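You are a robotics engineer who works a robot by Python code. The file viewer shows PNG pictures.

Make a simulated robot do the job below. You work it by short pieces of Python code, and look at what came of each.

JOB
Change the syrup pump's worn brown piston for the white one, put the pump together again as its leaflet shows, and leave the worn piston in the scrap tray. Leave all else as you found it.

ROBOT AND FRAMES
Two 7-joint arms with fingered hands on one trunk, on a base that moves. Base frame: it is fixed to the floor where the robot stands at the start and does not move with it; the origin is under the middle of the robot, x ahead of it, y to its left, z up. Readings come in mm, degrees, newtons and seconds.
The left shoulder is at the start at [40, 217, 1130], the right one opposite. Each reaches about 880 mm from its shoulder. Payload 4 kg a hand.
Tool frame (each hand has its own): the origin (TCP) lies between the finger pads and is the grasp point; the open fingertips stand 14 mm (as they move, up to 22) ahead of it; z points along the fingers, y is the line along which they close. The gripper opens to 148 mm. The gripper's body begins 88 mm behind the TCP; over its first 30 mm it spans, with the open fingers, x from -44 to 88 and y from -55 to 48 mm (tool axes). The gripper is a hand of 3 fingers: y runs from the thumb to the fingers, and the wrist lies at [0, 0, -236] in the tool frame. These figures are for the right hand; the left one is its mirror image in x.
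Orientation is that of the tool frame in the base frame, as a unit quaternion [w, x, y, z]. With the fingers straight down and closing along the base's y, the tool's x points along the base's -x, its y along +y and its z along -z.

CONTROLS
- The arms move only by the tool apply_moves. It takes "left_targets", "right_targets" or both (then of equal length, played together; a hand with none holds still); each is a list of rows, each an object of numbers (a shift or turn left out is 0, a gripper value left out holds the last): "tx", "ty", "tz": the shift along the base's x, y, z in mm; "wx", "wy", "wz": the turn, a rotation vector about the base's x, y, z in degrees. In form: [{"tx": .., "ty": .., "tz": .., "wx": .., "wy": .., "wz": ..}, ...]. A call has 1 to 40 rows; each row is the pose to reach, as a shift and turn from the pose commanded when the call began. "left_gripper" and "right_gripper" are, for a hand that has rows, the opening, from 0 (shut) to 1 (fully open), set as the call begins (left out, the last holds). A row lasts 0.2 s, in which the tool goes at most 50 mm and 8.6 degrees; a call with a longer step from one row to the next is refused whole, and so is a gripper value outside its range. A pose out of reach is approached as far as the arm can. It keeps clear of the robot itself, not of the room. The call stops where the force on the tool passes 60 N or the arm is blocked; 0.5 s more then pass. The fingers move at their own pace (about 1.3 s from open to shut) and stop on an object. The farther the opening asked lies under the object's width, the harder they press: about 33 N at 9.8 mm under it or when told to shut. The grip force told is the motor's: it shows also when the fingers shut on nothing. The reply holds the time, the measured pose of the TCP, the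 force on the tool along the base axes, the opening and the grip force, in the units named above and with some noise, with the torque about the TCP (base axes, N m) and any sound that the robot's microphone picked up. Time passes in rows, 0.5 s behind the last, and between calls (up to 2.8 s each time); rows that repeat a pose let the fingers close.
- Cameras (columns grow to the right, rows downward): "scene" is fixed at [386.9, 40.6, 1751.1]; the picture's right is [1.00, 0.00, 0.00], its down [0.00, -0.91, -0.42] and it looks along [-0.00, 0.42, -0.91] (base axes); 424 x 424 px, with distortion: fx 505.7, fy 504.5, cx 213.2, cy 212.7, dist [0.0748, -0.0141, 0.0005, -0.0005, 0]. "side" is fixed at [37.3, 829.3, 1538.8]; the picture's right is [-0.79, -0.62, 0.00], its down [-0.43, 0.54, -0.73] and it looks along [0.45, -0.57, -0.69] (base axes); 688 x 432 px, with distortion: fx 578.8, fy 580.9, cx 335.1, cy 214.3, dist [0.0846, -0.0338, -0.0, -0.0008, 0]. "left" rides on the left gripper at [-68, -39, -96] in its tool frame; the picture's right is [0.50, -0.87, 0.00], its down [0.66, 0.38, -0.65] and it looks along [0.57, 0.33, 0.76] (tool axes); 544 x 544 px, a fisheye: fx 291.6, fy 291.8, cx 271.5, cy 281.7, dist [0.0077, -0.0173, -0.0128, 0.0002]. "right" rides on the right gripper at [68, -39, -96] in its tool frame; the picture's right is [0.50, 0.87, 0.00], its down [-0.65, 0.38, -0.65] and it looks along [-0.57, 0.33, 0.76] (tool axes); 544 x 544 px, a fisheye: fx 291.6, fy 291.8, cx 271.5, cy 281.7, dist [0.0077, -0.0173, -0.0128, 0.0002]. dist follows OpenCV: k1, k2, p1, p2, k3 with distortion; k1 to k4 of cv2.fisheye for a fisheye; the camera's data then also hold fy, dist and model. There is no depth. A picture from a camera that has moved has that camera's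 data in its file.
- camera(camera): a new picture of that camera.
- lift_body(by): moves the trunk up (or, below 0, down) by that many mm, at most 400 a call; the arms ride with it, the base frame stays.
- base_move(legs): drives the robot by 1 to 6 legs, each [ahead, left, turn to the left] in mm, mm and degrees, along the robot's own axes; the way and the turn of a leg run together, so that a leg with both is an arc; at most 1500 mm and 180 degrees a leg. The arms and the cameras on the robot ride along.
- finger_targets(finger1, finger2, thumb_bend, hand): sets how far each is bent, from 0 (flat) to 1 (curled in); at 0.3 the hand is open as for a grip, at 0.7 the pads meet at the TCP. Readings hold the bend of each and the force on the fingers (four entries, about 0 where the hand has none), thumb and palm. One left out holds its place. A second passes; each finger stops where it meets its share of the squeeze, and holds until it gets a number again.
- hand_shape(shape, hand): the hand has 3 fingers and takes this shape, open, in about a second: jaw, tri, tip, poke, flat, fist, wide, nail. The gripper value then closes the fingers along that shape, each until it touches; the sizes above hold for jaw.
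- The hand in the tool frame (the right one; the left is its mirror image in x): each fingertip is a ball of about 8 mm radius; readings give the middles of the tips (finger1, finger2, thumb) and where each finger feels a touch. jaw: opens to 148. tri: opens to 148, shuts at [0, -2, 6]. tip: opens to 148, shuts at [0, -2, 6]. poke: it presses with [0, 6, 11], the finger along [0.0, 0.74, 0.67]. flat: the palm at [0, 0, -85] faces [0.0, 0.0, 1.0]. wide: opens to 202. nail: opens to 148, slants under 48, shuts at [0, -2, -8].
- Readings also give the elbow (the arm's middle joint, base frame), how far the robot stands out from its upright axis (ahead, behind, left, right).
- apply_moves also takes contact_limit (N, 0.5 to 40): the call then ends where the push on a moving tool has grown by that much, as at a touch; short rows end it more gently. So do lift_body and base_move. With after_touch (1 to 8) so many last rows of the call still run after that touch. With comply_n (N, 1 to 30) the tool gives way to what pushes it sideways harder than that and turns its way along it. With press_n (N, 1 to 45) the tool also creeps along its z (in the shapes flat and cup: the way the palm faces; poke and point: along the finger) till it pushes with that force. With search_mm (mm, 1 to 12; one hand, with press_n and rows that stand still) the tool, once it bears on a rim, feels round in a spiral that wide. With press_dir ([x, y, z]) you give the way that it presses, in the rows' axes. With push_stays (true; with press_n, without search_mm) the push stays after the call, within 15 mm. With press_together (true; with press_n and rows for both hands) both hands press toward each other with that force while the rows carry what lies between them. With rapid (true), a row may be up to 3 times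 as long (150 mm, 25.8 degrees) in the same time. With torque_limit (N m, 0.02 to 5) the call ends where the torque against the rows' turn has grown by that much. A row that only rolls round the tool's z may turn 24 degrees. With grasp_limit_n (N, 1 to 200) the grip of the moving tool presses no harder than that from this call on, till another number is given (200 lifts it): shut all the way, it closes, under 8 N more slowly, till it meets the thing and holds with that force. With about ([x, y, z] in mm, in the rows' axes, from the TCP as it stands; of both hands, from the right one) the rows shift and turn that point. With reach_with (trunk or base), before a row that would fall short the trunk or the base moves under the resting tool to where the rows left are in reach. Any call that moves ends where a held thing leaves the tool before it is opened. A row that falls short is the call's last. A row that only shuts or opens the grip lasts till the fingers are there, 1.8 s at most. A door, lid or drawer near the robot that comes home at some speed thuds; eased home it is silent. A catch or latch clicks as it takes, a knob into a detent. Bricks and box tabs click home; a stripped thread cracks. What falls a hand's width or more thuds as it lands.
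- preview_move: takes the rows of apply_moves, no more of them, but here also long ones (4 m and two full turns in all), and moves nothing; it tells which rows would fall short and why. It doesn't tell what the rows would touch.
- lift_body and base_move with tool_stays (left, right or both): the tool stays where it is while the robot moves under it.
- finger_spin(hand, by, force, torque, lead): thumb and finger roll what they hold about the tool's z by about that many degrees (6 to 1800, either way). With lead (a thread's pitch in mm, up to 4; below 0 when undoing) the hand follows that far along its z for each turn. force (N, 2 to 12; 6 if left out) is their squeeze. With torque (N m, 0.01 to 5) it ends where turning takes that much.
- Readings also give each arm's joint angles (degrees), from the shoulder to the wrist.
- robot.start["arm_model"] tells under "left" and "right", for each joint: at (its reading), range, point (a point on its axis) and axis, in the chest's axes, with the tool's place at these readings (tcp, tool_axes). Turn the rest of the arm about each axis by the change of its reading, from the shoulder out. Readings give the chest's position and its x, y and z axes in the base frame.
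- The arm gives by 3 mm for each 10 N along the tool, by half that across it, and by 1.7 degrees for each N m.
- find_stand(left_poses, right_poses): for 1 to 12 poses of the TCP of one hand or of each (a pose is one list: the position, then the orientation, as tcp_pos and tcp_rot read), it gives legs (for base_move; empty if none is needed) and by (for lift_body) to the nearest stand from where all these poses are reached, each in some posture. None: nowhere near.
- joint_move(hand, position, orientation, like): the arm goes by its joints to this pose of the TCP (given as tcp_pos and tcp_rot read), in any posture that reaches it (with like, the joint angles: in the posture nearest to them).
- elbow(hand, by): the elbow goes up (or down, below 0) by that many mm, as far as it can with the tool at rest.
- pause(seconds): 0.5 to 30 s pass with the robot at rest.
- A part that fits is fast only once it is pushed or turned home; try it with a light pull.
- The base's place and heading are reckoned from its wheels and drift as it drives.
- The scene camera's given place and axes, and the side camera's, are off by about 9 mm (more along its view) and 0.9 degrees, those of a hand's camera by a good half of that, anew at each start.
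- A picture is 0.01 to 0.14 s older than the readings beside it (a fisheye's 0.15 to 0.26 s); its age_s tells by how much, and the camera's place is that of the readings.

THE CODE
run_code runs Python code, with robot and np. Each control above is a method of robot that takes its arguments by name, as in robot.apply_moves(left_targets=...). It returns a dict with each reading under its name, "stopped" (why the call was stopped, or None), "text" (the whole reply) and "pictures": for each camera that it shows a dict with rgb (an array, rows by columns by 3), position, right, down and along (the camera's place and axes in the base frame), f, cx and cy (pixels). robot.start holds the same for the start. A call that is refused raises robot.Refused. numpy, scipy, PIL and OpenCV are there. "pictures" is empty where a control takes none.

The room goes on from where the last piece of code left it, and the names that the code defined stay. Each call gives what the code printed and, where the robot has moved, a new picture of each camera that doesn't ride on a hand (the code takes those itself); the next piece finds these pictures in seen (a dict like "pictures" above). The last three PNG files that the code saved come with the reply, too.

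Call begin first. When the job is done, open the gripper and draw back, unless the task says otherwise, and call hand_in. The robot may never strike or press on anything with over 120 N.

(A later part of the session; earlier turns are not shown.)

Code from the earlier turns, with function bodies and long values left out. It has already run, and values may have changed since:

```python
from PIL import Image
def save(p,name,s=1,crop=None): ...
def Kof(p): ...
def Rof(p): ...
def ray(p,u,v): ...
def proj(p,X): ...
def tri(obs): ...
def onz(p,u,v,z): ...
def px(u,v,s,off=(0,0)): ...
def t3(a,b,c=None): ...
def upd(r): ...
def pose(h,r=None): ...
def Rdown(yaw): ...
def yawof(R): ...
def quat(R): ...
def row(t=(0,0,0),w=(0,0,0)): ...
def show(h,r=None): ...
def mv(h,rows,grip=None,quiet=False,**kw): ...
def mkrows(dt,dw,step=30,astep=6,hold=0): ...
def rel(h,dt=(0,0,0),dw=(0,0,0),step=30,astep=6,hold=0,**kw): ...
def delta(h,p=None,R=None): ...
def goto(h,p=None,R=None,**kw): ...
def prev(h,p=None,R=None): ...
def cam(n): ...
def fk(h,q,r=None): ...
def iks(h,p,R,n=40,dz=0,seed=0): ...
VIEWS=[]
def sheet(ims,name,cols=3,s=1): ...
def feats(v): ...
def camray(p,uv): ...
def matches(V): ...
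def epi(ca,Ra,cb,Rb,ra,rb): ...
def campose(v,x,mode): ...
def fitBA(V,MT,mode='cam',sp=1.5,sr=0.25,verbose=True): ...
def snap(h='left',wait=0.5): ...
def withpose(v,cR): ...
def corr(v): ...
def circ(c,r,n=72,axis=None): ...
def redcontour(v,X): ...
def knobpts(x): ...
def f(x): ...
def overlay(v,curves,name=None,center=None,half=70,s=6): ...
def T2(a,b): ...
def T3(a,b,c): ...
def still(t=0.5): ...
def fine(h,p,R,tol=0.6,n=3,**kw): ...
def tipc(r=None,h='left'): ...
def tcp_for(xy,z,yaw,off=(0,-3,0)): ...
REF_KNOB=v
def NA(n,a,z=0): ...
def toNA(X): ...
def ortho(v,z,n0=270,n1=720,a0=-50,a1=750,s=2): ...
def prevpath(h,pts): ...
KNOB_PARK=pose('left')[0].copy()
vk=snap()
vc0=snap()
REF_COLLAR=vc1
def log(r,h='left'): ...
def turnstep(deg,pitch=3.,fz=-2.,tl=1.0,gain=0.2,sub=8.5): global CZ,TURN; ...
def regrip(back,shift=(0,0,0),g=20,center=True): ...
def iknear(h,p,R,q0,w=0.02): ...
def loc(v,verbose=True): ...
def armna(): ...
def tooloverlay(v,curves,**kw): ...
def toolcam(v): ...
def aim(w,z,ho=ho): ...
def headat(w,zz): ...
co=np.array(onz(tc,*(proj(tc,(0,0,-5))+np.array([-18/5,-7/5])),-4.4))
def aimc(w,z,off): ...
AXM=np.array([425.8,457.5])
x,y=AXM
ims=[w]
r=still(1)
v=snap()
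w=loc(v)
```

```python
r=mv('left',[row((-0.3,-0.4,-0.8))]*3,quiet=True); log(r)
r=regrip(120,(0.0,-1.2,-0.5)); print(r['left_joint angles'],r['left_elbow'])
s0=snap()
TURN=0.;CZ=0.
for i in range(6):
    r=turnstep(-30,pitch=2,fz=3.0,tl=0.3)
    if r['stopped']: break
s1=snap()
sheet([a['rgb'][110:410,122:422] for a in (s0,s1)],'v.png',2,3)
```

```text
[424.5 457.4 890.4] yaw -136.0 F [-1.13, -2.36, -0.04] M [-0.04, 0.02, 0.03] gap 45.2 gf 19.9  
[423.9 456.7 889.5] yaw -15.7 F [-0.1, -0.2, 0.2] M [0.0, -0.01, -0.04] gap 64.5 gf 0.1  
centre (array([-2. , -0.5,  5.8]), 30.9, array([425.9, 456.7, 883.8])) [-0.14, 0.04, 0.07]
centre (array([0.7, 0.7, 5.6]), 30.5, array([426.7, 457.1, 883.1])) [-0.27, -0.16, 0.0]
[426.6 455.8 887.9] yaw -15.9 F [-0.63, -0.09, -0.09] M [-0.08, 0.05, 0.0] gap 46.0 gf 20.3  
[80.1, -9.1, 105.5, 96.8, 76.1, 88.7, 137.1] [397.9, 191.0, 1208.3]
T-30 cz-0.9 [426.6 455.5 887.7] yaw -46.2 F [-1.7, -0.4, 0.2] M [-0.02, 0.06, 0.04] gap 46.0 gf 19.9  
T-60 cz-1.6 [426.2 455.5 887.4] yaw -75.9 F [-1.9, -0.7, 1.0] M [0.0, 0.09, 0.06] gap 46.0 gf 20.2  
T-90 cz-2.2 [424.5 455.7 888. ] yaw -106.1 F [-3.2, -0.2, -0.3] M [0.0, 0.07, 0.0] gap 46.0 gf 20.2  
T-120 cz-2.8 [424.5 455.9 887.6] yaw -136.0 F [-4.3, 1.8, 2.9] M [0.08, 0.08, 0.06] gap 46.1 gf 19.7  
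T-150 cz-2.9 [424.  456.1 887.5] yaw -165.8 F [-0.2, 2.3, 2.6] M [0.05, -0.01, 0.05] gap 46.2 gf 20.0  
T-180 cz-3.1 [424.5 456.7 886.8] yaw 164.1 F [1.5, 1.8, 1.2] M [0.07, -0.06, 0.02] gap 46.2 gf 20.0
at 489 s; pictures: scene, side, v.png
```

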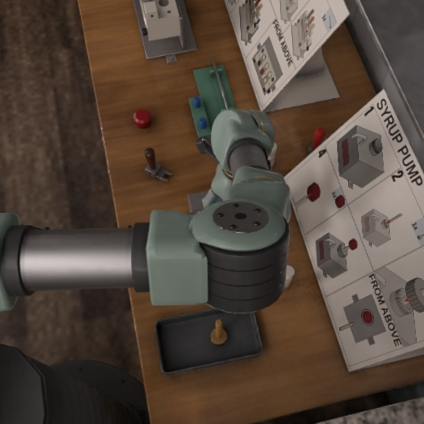

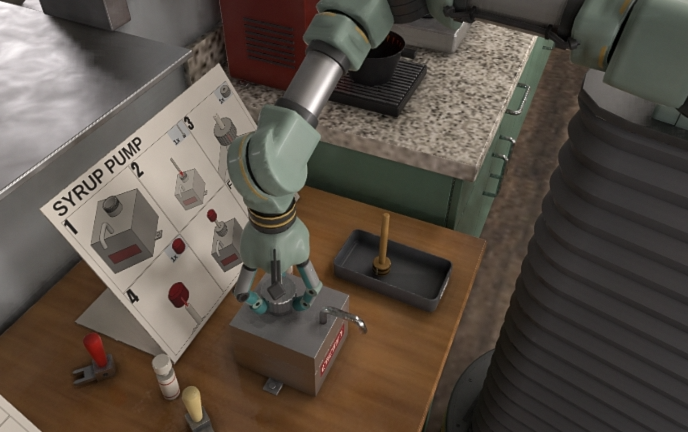

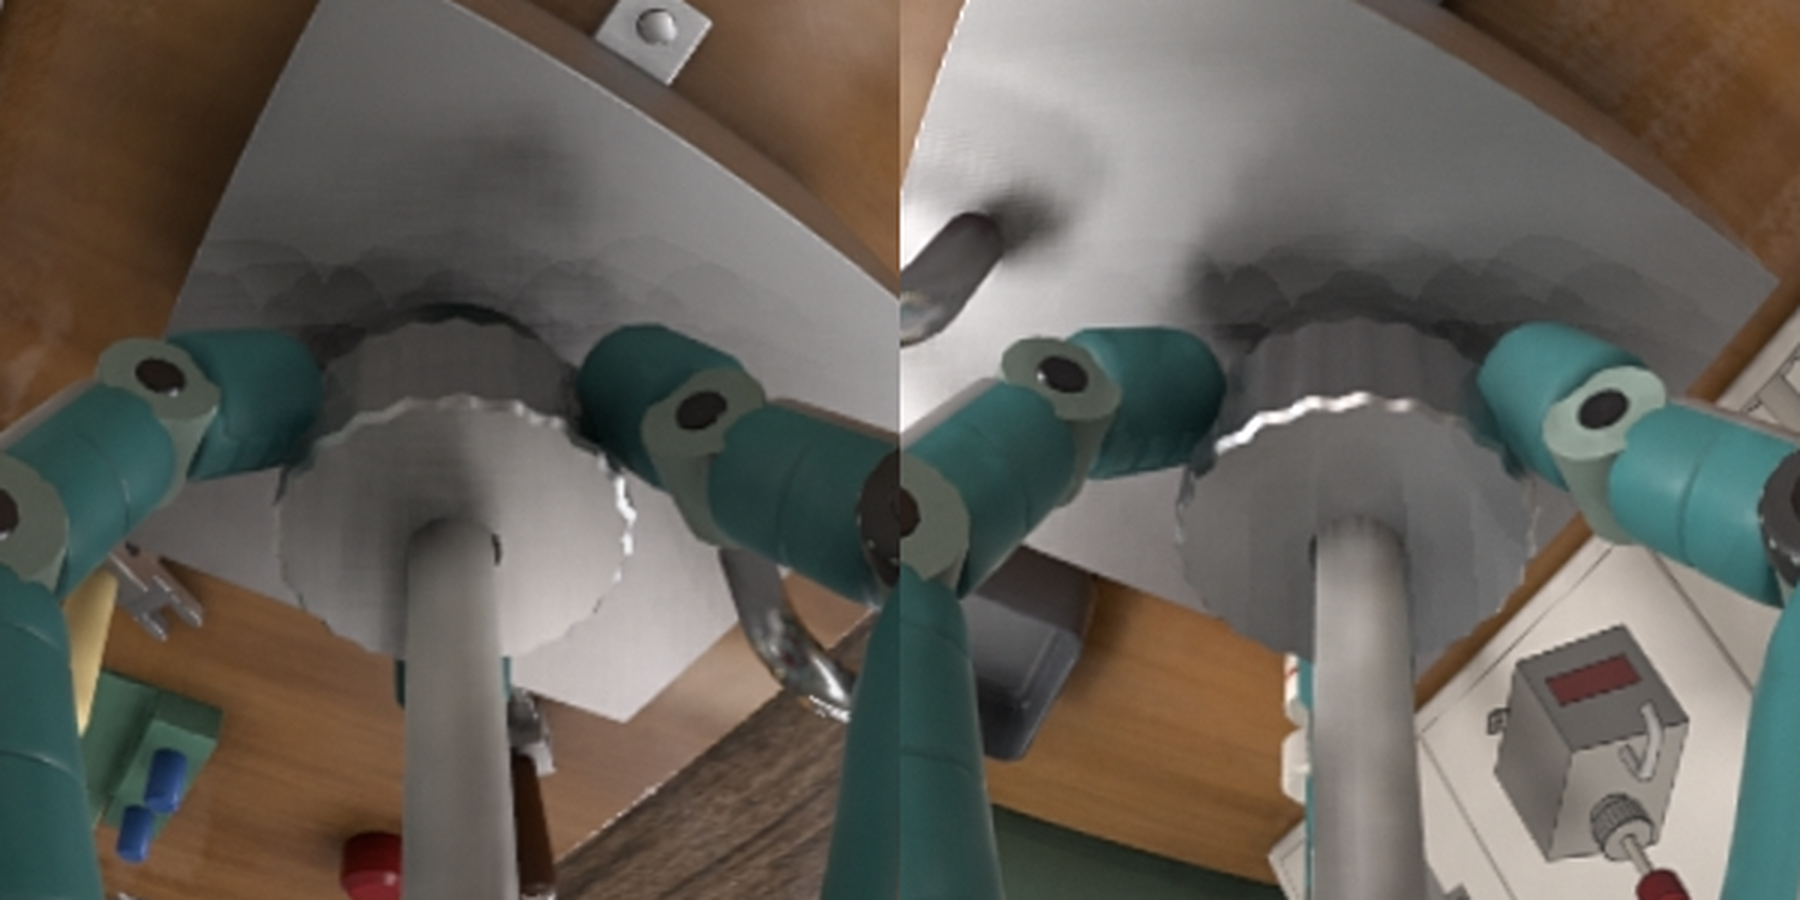

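```python
SS=[s0]
for k in range(2):
    r=regrip(180,(0.5,0,1.2)); SS.append(snap())
    for i in range(6):
        r=turnstep(-30,pitch=2,fz=2.0,tl=0.3)
        if r['stopped']: break
    if r['stopped']: break
sheet([a['rgb'][180:340,190:350] for a in SS],'v.png',3,4)
```

```text
[425.9 454.3 886. ] yaw -16.0 F [-0.3, 0.6, -0.1] M [0.02, -0.01, 0.04] gap 64.9 gf 0.2  
centre (array([0.1, 2.2, 5.5]), 30.6, array([426.2, 456.7, 880.3])) [-0.6, -0.15, -0.14]
centre (array([0.4, 0.2, 5.9]), 29.9, array([425.8, 457.9, 881.8])) [-0.56, -2.17, 0.15]
[425.2 457.5 885.9] yaw -16.1 F [-0.6, -2.35, 0.18] M [-0.05, -0.04, 0.01] gap 46.5 gf 19.8  
T-210 cz-3.7 [425.4 457.1 885.8] yaw -46.1 F [-0.1, -0.5, -0.5] M [-0.02, 0.01, 0.04] gap 46.5 gf 19.4  
T-240 cz-4.3 [425.5 457.  885.5] yaw -76.0 F [-1.7, -3.2, 0.1] M [0.0, 0.03, 0.03] gap 46.6 gf 19.9  
T-270 cz-4.8 [426.5 456.7 886.2] yaw -106.1 F [0.1, -2.9, 1.1] M [0.02, 0.06, 0.03] gap 46.4 gf 20.2  
T-300 cz-5.3 [426.4 456.3 886. ] yaw -136.2 F [-0.8, -1.4, 0.6] M [0.02, 0.01, 0.06] gap 46.4 gf 19.9  
T-330 cz-5.8 [426.2 456.2 884.9] yaw -165.9 F [-0.9, 0.5, 3.8] M [-0.01, 0.02, 0.04] gap 46.4 gf 20.1  
T-360 cz-5.7 [425.9 456.1 884.7] yaw 163.8 F [-2.1, -0.7, 2.4] M [-0.01, -0.02, 0.01] gap 46.2 gf 20.3  
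[425.2 457.4 885.6] yaw -15.7 F [0.5, -0.1, 1.1] M [0.03, 0.0, -0.02] gap 65.4 gf 0.1  
centre (array([0.4, 0. , 5.4]), 31.3, array([425. , 457.4, 880.7])) [-0.82, -0.4, 0.65]
[425.3 457.2 885.7] yaw -16.0 F [-0.91, -0.87, 0.07] M [-0.02, 0.03, -0.07] gap 46.6 gf 20.4  
T-390 cz-6.2 [425.3 457.  885.4] yaw -45.9 F [-2.2, -1.1, 0.6] M [-0.01, -0.01, 0.02] gap 46.6 gf 20.4  
T-420 cz-6.7 [425.2 457.1 885.3] yaw -75.8 F [-2.6, 1.1, 0.3] M [0.02, 0.02, 0.06] gap 46.6 gf 19.8  
T-450 cz-7.3 [424.6 457.4 883.9] yaw -106.1 F [-0.3, 1.7, 0.3] M [-0.02, 0.0, 0.0] gap 45.9 gf 20.5  
T-480 cz-7.7 [424.8 457.8 883.8] yaw -136.0 F [-0.2, 1.7, 0.8] M [-0.02, -0.02, 0.06] gap 46.0 gf 20.1  
T-510 cz-8.1 [426.  457.6 884.9] yaw -166.0 F [-1.0, 0.3, 0.5] M [-0.01, -0.03, 0.04] gap 45.9 gf 20.2  
T-540 cz-8.5 [426.2 457.9 884.7] yaw 163.7 F [0.2, 0.5, 2.7] M [-0.05, -0.03, 0.02] gap 46.3 gf 19.4
at 530 s; pictures: scene, side, v.png
```

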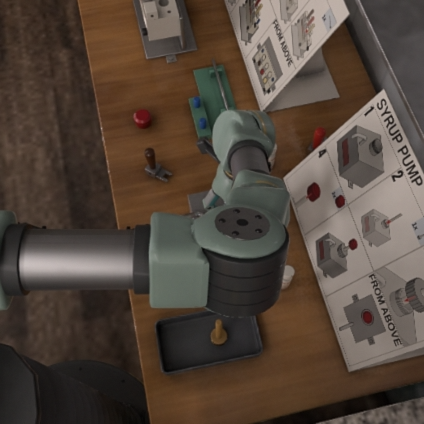

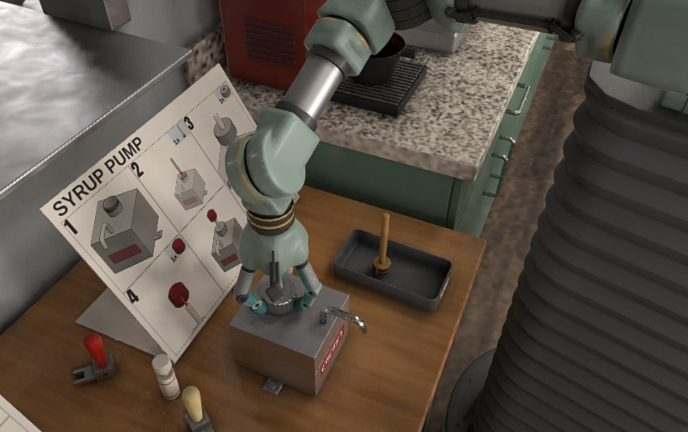

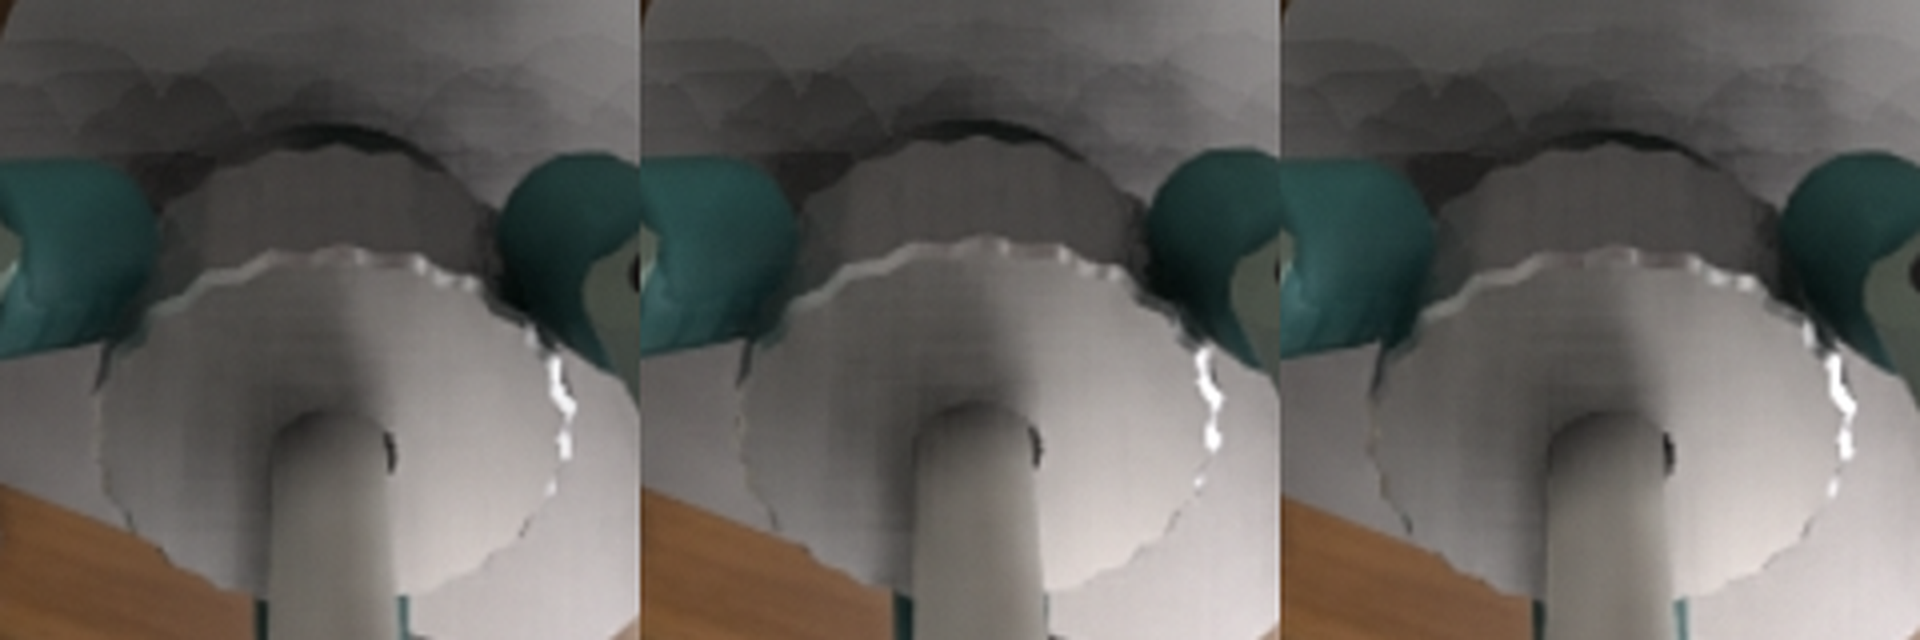

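```python
for k in range(3):
    r=regrip(180,(0.3,0,1.3)); SS.append(snap())
    for i in range(6):
        r=turnstep(-30,pitch=2,fz=2.0,tl=0.25,sub=6)
        if r['stopped'] or abs(r['left_moment'][2])>0.22: break
    if r['stopped'] or abs(r['left_moment'][2])>0.22: break
sheet([a['rgb'][180:340,190:350] for a in SS[-3:]],'v.png',3,4)
```

```text
[425.2 456.5 882.3] yaw -16.0 F [0.4, -0.4, -0.5] M [0.0, 0.06, 0.01] gap 65.2 gf 0.0  
centre (array([-1. , -0.3,  5.3]), 30.6, array([426.1, 456.9, 876.6])) [-0.28, -0.5, -0.21]
[425.2 457.5 881.7] yaw -16.1 F [-0.36, -1.34, 0.09] M [0.02, 0.01, -0.03] gap 46.4 gf 20.1  
T-570 cz-9.0 [425.2 457.3 881.7] yaw -46.0 F [1.6, -1.3, 0.1] M [0.04, -0.03, 0.04] gap 46.6 gf 20.1  
T-600 cz-9.6 [424.8 456.7 880.9] yaw -76.1 F [-0.3, 0.0, 0.4] M [-0.02, -0.02, 0.05] gap 46.6 gf 20.6  
T-630 cz-10.1 [424.8 456.8 880.9] yaw -106.1 F [-0.7, -1.3, -0.1] M [-0.03, -0.04, 0.04] gap 46.2 gf 20.4  
T-660 cz-10.8 [424.7 456.8 880.7] yaw -135.8 F [0.5, 1.2, 0.0] M [-0.01, -0.01, 0.04] gap 46.2 gf 20.3  
T-690 cz-11.4 [424.8 456.6 880.5] yaw -166.0 F [0.4, 3.7, -1.1] M [0.02, -0.02, 0.09] gap 46.2 gf 20.2  
T-720 cz-11.9 [425. 457. 881.] yaw 164.0 F [0.3, 0.6, 1.2] M [-0.01, -0.01, 0.07] gap 46.1 gf 20.1  
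[426.  458.  881.5] yaw -15.9 F [-0.1, -0.2, 0.2] M [0.01, 0.02, -0.01] gap 65.3 gf 0.0  
centre (array([ 0.2, -1.5,  5.2]), 30.8, array([425.1, 456.3, 876. ])) [-0.94, -0.44, -0.19]
centre (array([-0.4, -0.1,  5.2]), 30.4, array([425.1, 456.5, 877.8])) [0.13, 0.49, 0.02]
[424.9 456.6 882.9] yaw -16.1 F [0.43, 0.5, 0.12] M [-0.03, 0.03, 0.0] gap 46.2 gf 20.3  
T-750 cz-12.4 [423.7 454.9 882.1] yaw -46.2 F [1.8, 1.3, 1.5] M [-0.01, 0.02, 0.04] gap 45.8 gf 19.6  
T-780 cz-12.8 [423.8 455.4 881.8] yaw -76.0 F [-1.7, 0.5, 2.7] M [-0.01, 0.0, 0.01] gap 45.8 gf 20.7  
T-810 cz-12.7 [424.1 457.6 882.2] yaw -105.9 F [-1.2, 3.4, 1.4] M [0.0, 0.01, 0.05] gap 45.8 gf 20.1  
T-840 cz-13.0 [425.2 458.  881.4] yaw -135.8 F [0.4, 1.7, 0.1] M [0.01, -0.03, 0.04] gap 45.8 gf 20.3  
T-870 cz-13.3 [425.6 458.1 881.2] yaw -165.6 F [0.5, 2.4, 0.5] M [0.0, 0.02, 0.0] gap 45.8 gf 20.2  
T-900 cz-13.7 [425.7 457.5 881.4] yaw 164.0 F [-0.4, 3.4, 0.0] M [0.0, 0.0, 0.02] gap 45.7 gf 20.1  
[423.2 457.3 881.4] yaw -16.0 F [0.6, 0.6, 0.7] M [0.0, -0.03, 0.03] gap 65.6 gf 0.0  
centre (array([-0.8, -0. ,  6.1]), 31.2, array([424.1, 457. , 875.1])) [0.29, -0.08, -0.06]
[424.8 457.5 881.2] yaw -16.1 F [0.51, -0.51, 0.21] M [-0.04, -0.02, -0.02] gap 47.0 gf 20.1  
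T-930 cz-14.3 [425.8 457.8 880.6] yaw -46.3 F [-2.9, -1.9, 0.1] M [-0.02, 0.08, 0.02] gap 46.8 gf 20.7  
T-960 cz-14.9 [425.5 457.9 880.2] yaw -76.0 F [1.8, 1.0, -0.1] M [-0.03, -0.03, 0.05] gap 46.8 gf 20.1  
T-990 cz-15.3 [424.4 458.8 879.4] yaw -106.3 F [2.1, -2.6, 1.8] M [-0.05, -0.08, 0.05] gap 47.2 gf 19.9  
T-1020 cz-15.7 [424.5 458.4 879.2] yaw -136.1 F [3.6, -0.2, 1.7] M [-0.02, -0.06, 0.04] gap 46.9 gf 19.8  
T-1050 cz-16.1 [425.9 457.3 879.6] yaw -165.9 F [1.2, -0.6, 1.4] M [0.01, -0.02, 0.05] gap 46.9 gf 20.3  
T-1079 cz-16.5 [425.7 457.2 879.5] yaw 165.4 F [0.1, -0.6, 1.1] M [0.01, -0.02, 0.33] gap 46.9 gf 19.8 stopped in row 5 (left hand): the torque grew by the amount asked; the commanded pose is n
at 593 s; pictures: scene, side, v.png
```

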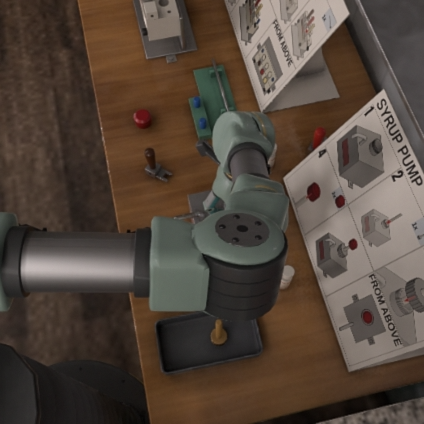

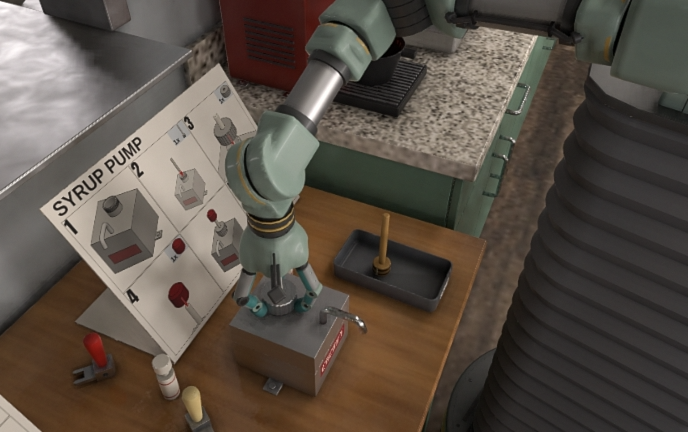

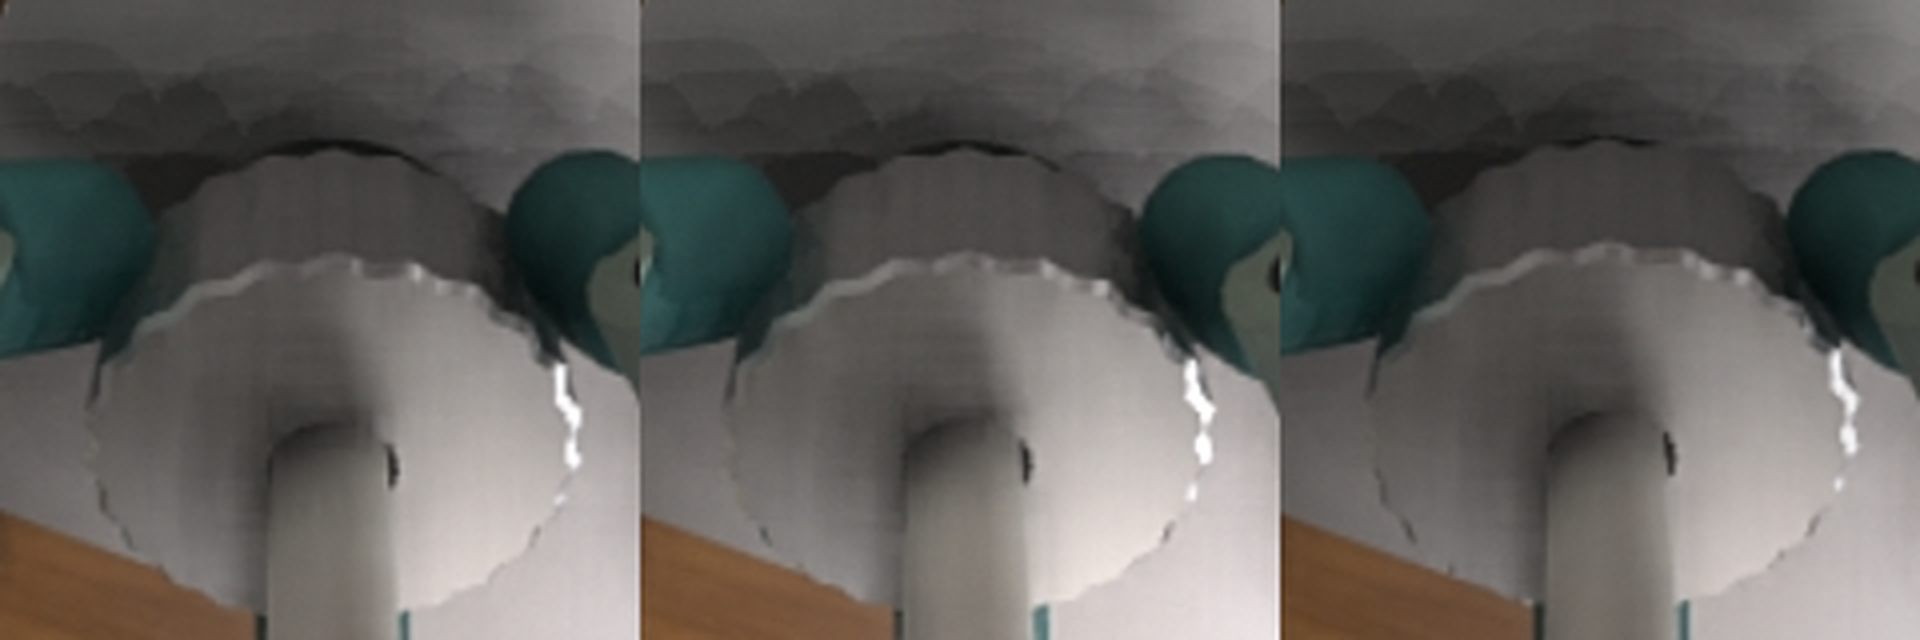

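```python
r=mv('left',[row()]*3,grip=0.0,grasp_limit_n=35,quiet=True); log(r)
for i in range(10):
    r=mv('left',[row(w=(0,0,-1)),row(w=(0,0,-2)),row(w=(0,0,-2))],quiet=True)
    Ms=[r['left_moment'][2]]+[still()['left_moment'][2] for _ in range(2)]
    log(r); print('   mean Mz',np.mean(Ms).round(2))
    if np.mean(Ms)>0.48: break
vt=snap(); save(vt,'v.png',3,(122,110,422,410))
```

```text
[425.9 457.4 879.2] yaw 165.3 F [0.03, 0.36, 0.46] M [-0.01, 0.01, 0.35] gap 46.9 gf 33.7  
[426.9 457.3 878.3] yaw 163.3 F [0.6, -0.9, 1.8] M [-0.01, -0.03, 0.35] gap 46.9 gf 32.4  
   mean Mz 0.34
[427.1 457.3 878.3] yaw 161.6 F [0.0, -1.1, 3.0] M [-0.03, 0.0, 0.34] gap 47.0 gf 33.1  
   mean Mz 0.34
[427.2 457.2 878.3] yaw 159.4 F [1.9, 0.9, 3.7] M [-0.02, 0.02, 0.37] gap 47.1 gf 33.2  
   mean Mz 0.36
[426.9 457.2 878.3] yaw 157.7 F [2.1, -0.2, 2.7] M [-0.01, 0.01, 0.54] gap 46.9 gf 33.0  
   mean Mz 0.58
at 602 s; pictures: scene, side, v.png
```

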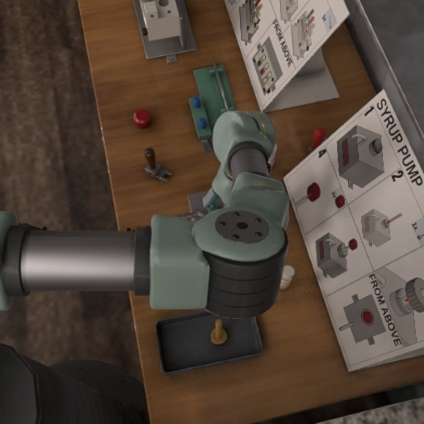

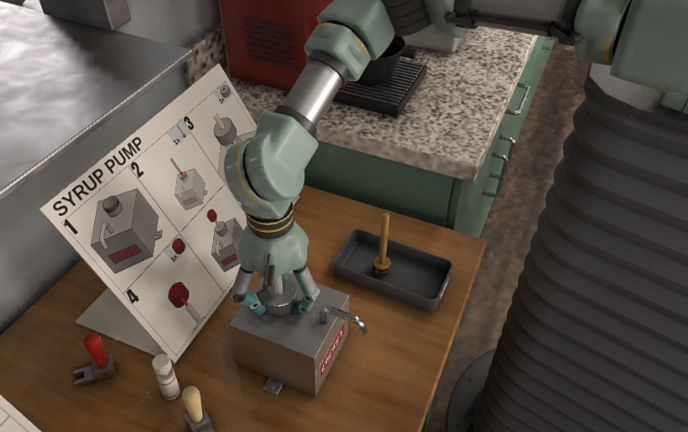

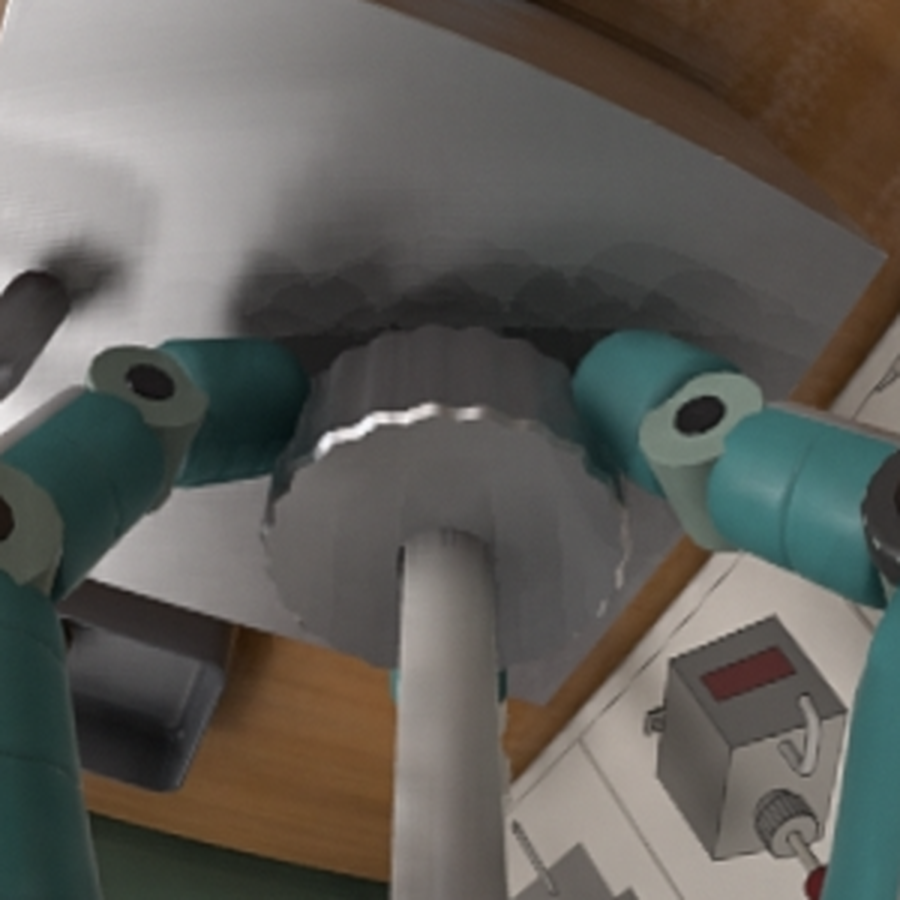

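```python
r=mv('left',[row()],grip=0.46,quiet=True); log(r)
r=rel('left',(0,0,6),(0,0,66.5),astep=8,quiet=True,hold=1); log(r)
v=snap(); w=loc(v)
r=rel('left',(0,0,115),step=15,quiet=True,hold=1); log(r)
v2_=snap(); w2=loc(v2_)
old=[a for a in VIEWS if abs(a['tcp'][2]-1001.8)<0.4 and abs(a['tcp'][0]-425.3)<0.6][0]; wo=loc(old)
cv=[circ((x,y,888.5),25.5),circ((x,y,954),4.5)]
sheet([overlay(a,cv,center=(x,y,915),half=60,s=6) for a in (w2,wo)]+[np.array(Image.fromarray(a['rgb'][180:360,182:362]).resize((720,720),Image.LANCZOS)) for a in (v,vc0)],'v.png',2)
```

```text
[424.9 457.  878. ] yaw 156.7 F [0.59, 0.19, 1.93] M [0.01, -0.01, 0.02] gap 69.3 gf 0.0  
[425.7 457.7 884.4] yaw -136.7 F [0.1, -0.7, -0.5] M [0.0, -0.02, 0.02] gap 67.9 gf 0.0  
loc n 40 / 101 tcp [425.  457.6 884.6] read [425.6 457.6 884.7] diff [-0.6  0.  -0.1] z [ 0.005  0.    -1.   ] yaw -136.7
[ 426.3  460.2 1001.7] yaw -136.9 F [-0.1, -0.2, -0.1] M [0.0, 0.01, -0.01] gap 67.9 gf 0.0  
loc n 176 / 263 tcp [ 425.8  459.5 1002.2] read [ 426.4  460.5 1001.6] diff [-0.6 -1.   0.6] z [ 0.003 -0.001 -1.   ] yaw -136.9
loc n 205 / 308 tcp [ 425.6  456.7 1001.3] read [ 425.4  456.3 1001.8] diff [ 0.2  0.4 -0.5] z [ 0.004 -0.005 -1.   ] yaw -136.2
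at 609 s; pictures: scene, side, v.png
```

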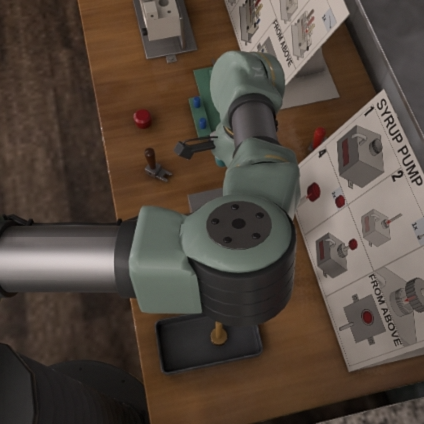

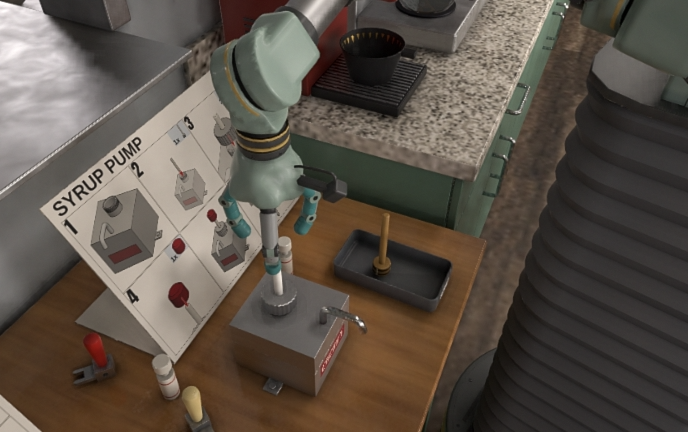

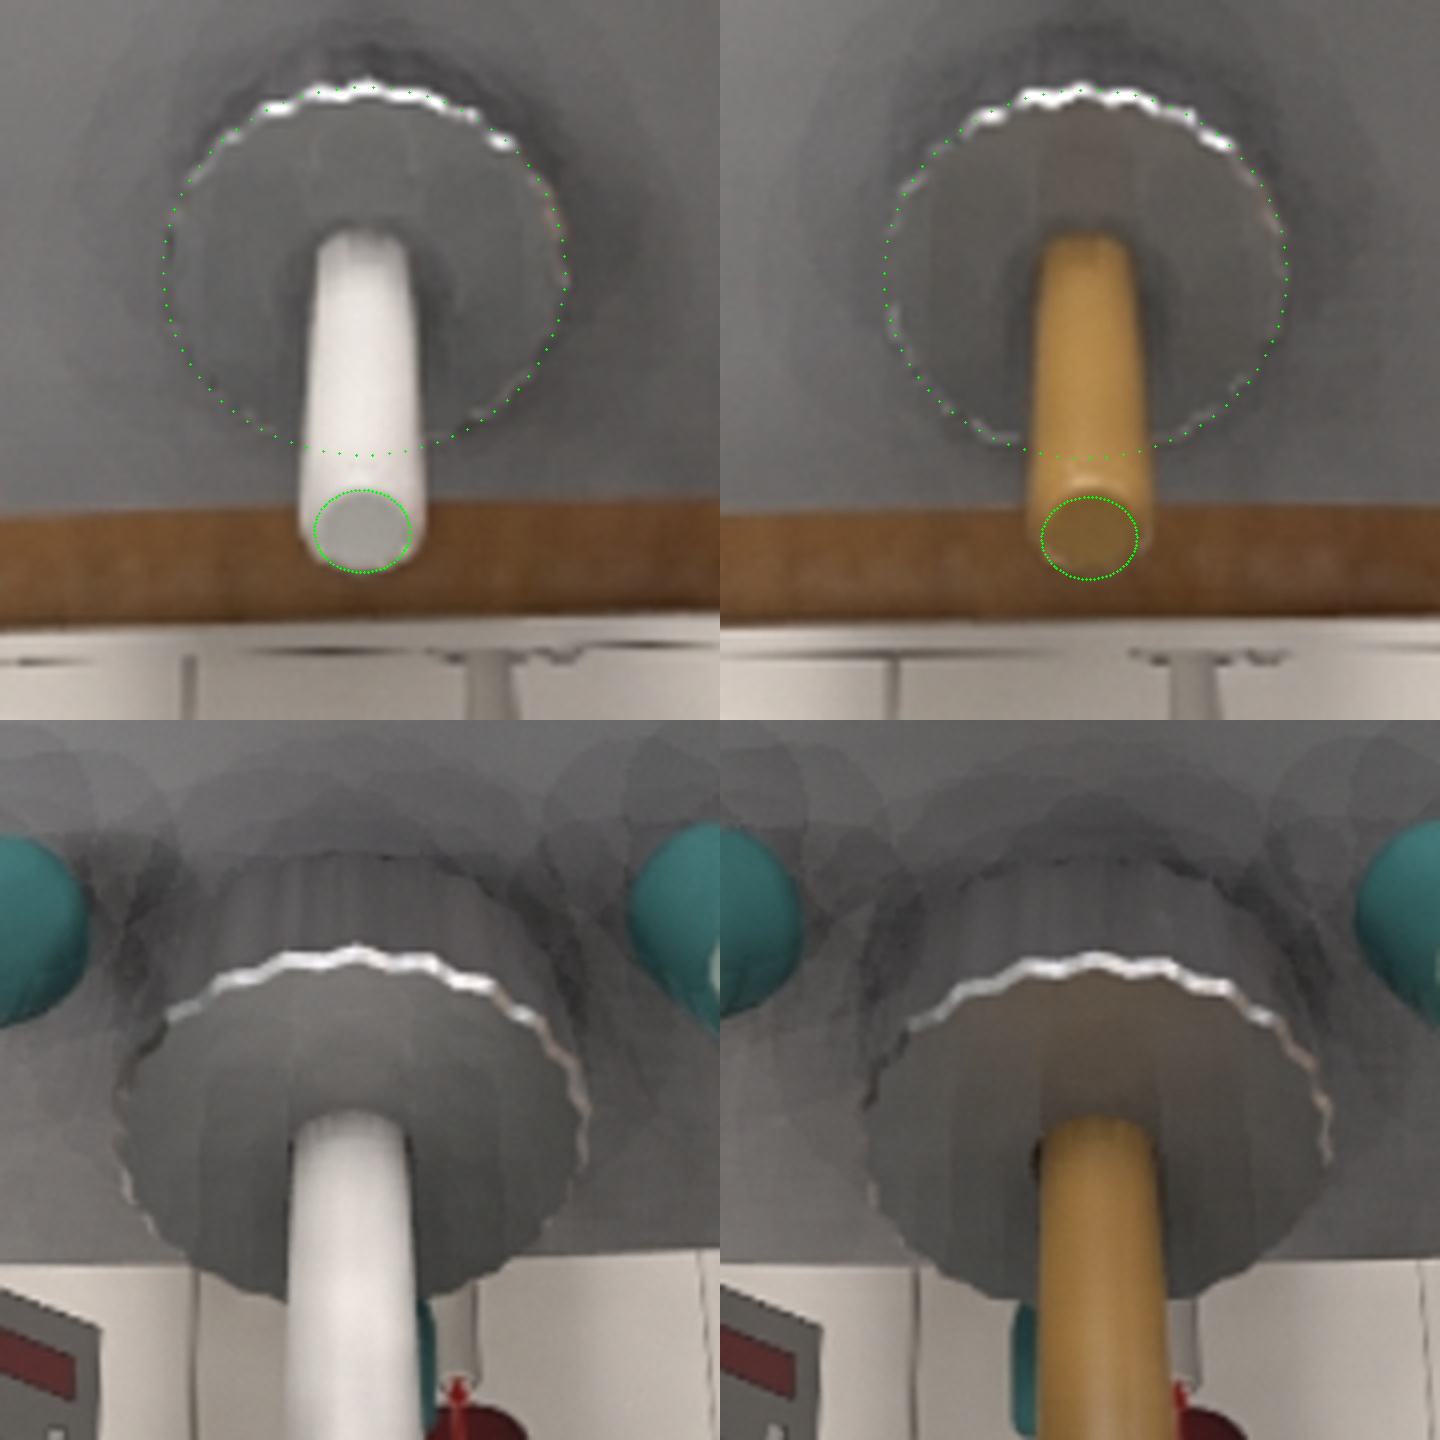

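```python
r=goto('left',np.r_[KNOB_PARK[:2],1000],Rdown(-136),step=25,hold=1,quiet=True,grip=0.40); log(r); print(r['left_joint angles'])
r=goto('left',np.r_[KNOB_PARK[:2],900],Rdown(-136),step=20,hold=1,quiet=True); log(r)
va=snap()
r=goto('left',np.r_[KNOB_PARK[:2],816],Rdown(-136),step=10,hold=1,quiet=True,contact_limit=4); log(r); print(r['left_joint angles'])
v=snap()
def knobtool(zb): return [circ((0,0,zb),19.7),circ((0,0,zb-23),19.7),circ((0,0,zb-28),14.8)]
sheet([tooloverlay(a,knobtool(a['tcp'][2]-758.7),center=(0,0,44),half=70,s=6) for a in (v,vk)],'v.png',2)
```

```text
[212.7 733.2 997.6] yaw -136.0 F [0.4, -0.5, -0.4] M [0.0, 0.01, -0.04] gap 58.6 gf 0.1  
[96.8, 40.8, 105.7, 76.5, 55.3, 85.4, -6.1]
[212.7 731.6 900.5] yaw -136.0 F [-0.7, 0.4, -0.9] M [0.0, 0.02, 0.01] gap 58.6 gf 0.0  
[215.1 734.3 817.2] yaw -136.1 F [-0.2, -0.5, 0.3] M [0.01, 0.03, 0.01] gap 58.6 gf 0.2  
[68.5, 43.9, 128.5, 58.4, 71.2, 73.0, 5.6]
at 619 s; pictures: scene, side, v.png
```

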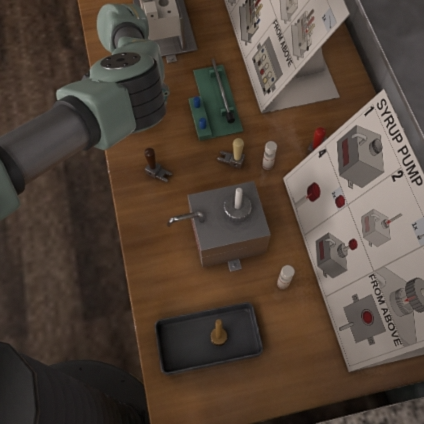

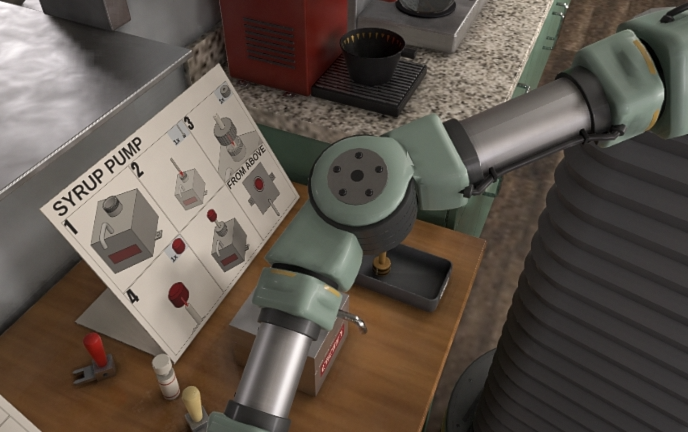

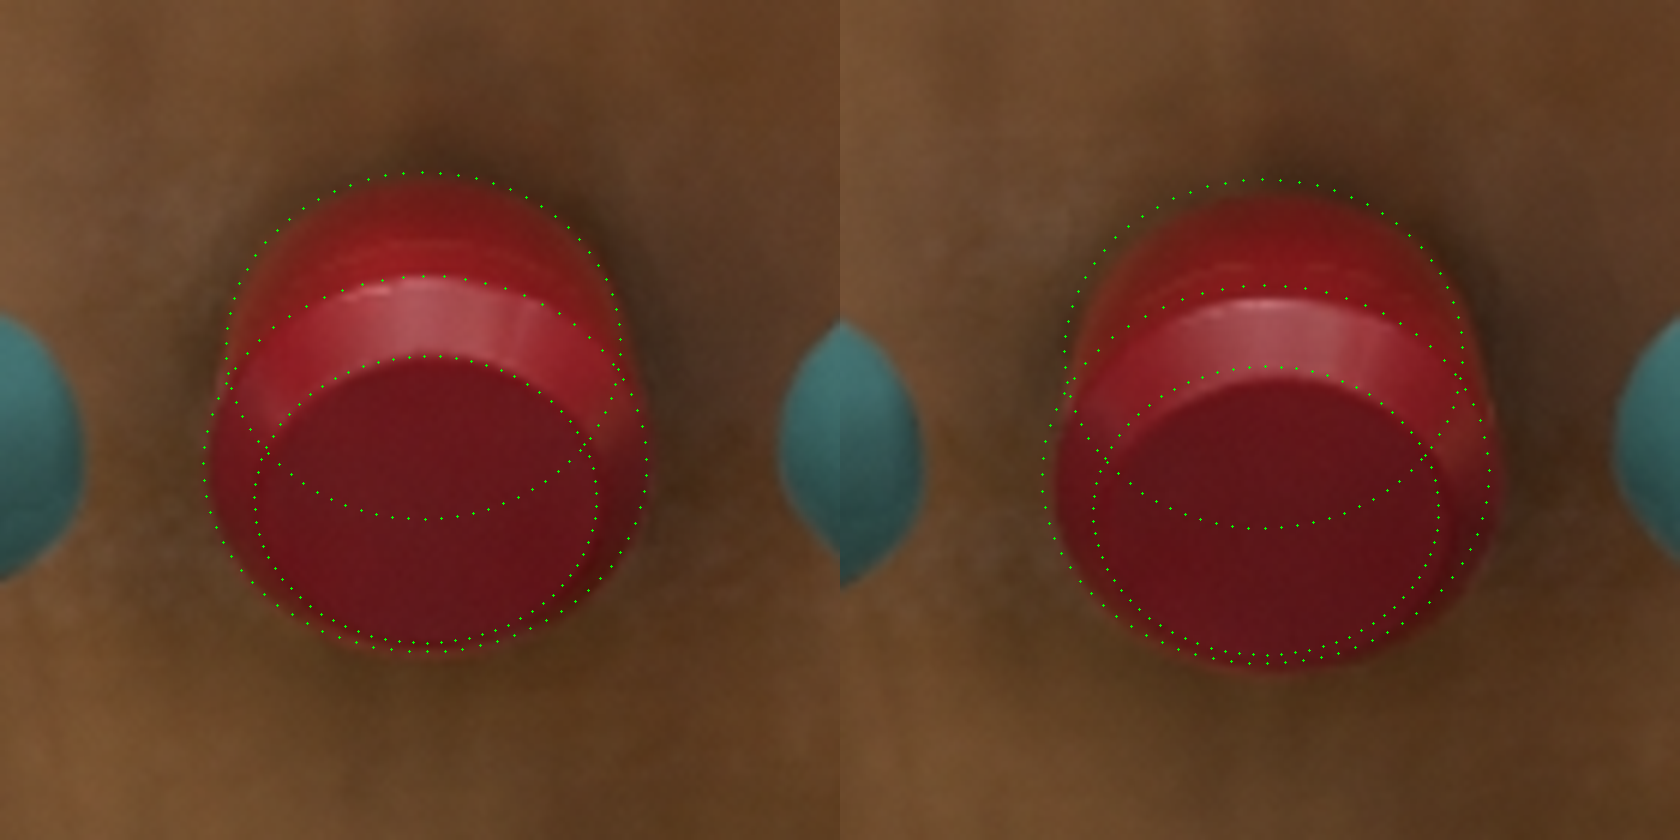

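```python
r=rel('left',(0,0,-39.5),step=4,hold=2,quiet=True,contact_limit=3); log(r)
v0=snap()
r=mv('left',[row()],grip=0.31,quiet=True)
r=mv('left',[row()],grip=0.0,grasp_limit_n=5,quiet=True); log(r)
r=mv('left',[row()]*3,grip=0.0,grasp_limit_n=20,quiet=True); log(r); print(r['left_finger forces'],r.get('left_touch'),tipc())
zg=pose('left')[0][2]
r=rel('left',(0,0,30),step=6,hold=2,quiet=True); log(r)
v=snap()
sheet([tooloverlay(a,knobtool(18.5),center=(0,0,5),half=70,s=6) for a in (v0,v,REF_KNOB)],'v.png',3,0.8)
```

```text
[214.5 734.4 777.7] yaw -136.1 F [0.2, -0.05, -0.27] M [0.04, 0.01, -0.01] gap 58.6 gf 0.1  
[214.8 734.2 777.7] yaw -136.1 F [0.02, -0.05, 0.1] M [-0.04, -0.01, -0.01] gap 35.4 gf 5.7  
[214.7 734.3 777.7] yaw -136.1 F [0.32, -0.05, 0.03] M [0.02, -0.01, -0.02] gap 36.4 gf 19.9  
[17.1, 17.2, 0.0, 0.0, 16.8, 0.0] [[-17.9, 9.7, 4.9], [16.4, 9.3, 6.2], [-0.2, -18.7, 4.9]] (array([-0.3,  0.6,  5.4]), 24.2, array([214.8, 733.7, 772.3]))
[216.5 734.1 807.3] yaw -136.1 F [0.01, 0.18, -0.13] M [0.0, 0.01, 0.01] gap 36.4 gf 20.1
at 627 s; pictures: scene, side
```

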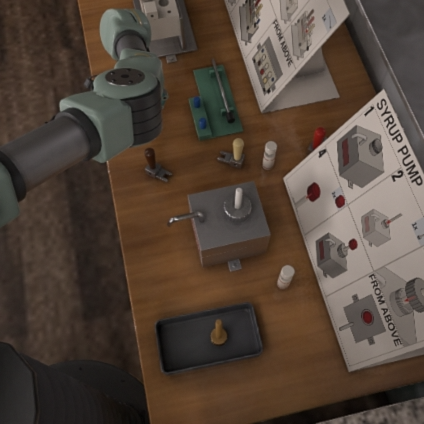

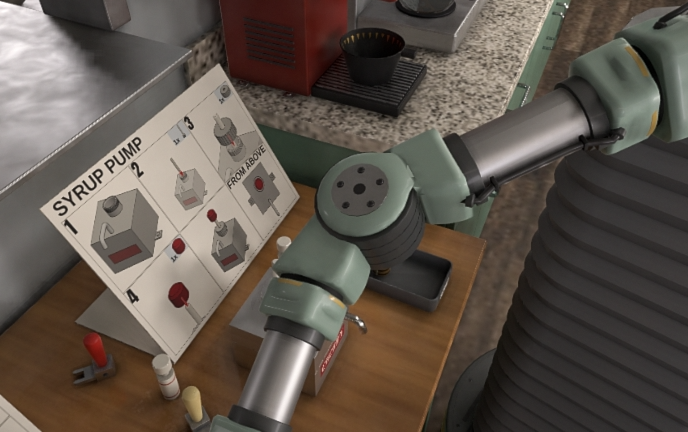

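```python
vkg=v
r=rel('left',(0,0,210),step=25,quiet=True,hold=1); log(r)
r=goto('left',np.r_[AXM,1015],Rdown(-136),step=22,quiet=True,hold=1); log(r); print(r['left_joint angles'])
v=snap(); w=loc(v)
sheet([tooloverlay(a,knobtool(18.5),center=(0,0,5),half=70,s=5) for a in (vkg,v,REF_KNOB)],'k.png',3)
overlay(w,[circ((x,y,888.5),25.5),circ((x,y,954),4.5)],'v.png',center=(x,y,945),half=80,s=5)
```

```text
[ 215.8  732.8 1016.2] yaw -136.1 F [0.8, -0.4, -0.8] M [0.03, 0.02, 0.02] gap 36.4 gf 20.5  
[ 425.6  461.9 1015.8] yaw -136.1 F [1.0, -0.2, -0.3] M [0.01, -0.02, 0.0] gap 36.3 gf 20.5  
[92.7, -9.4, 100.3, 102.4, 60.8, 95.7, 12.1]
loc n 194 / 282 tcp [ 425.5  462.6 1016.4] read [ 425.5  462.2 1015.7] diff [0.  0.4 0.7] z [-0.    -0.001 -1.   ] yaw -136.0
at 634 s; pictures: scene, side, v.png
```

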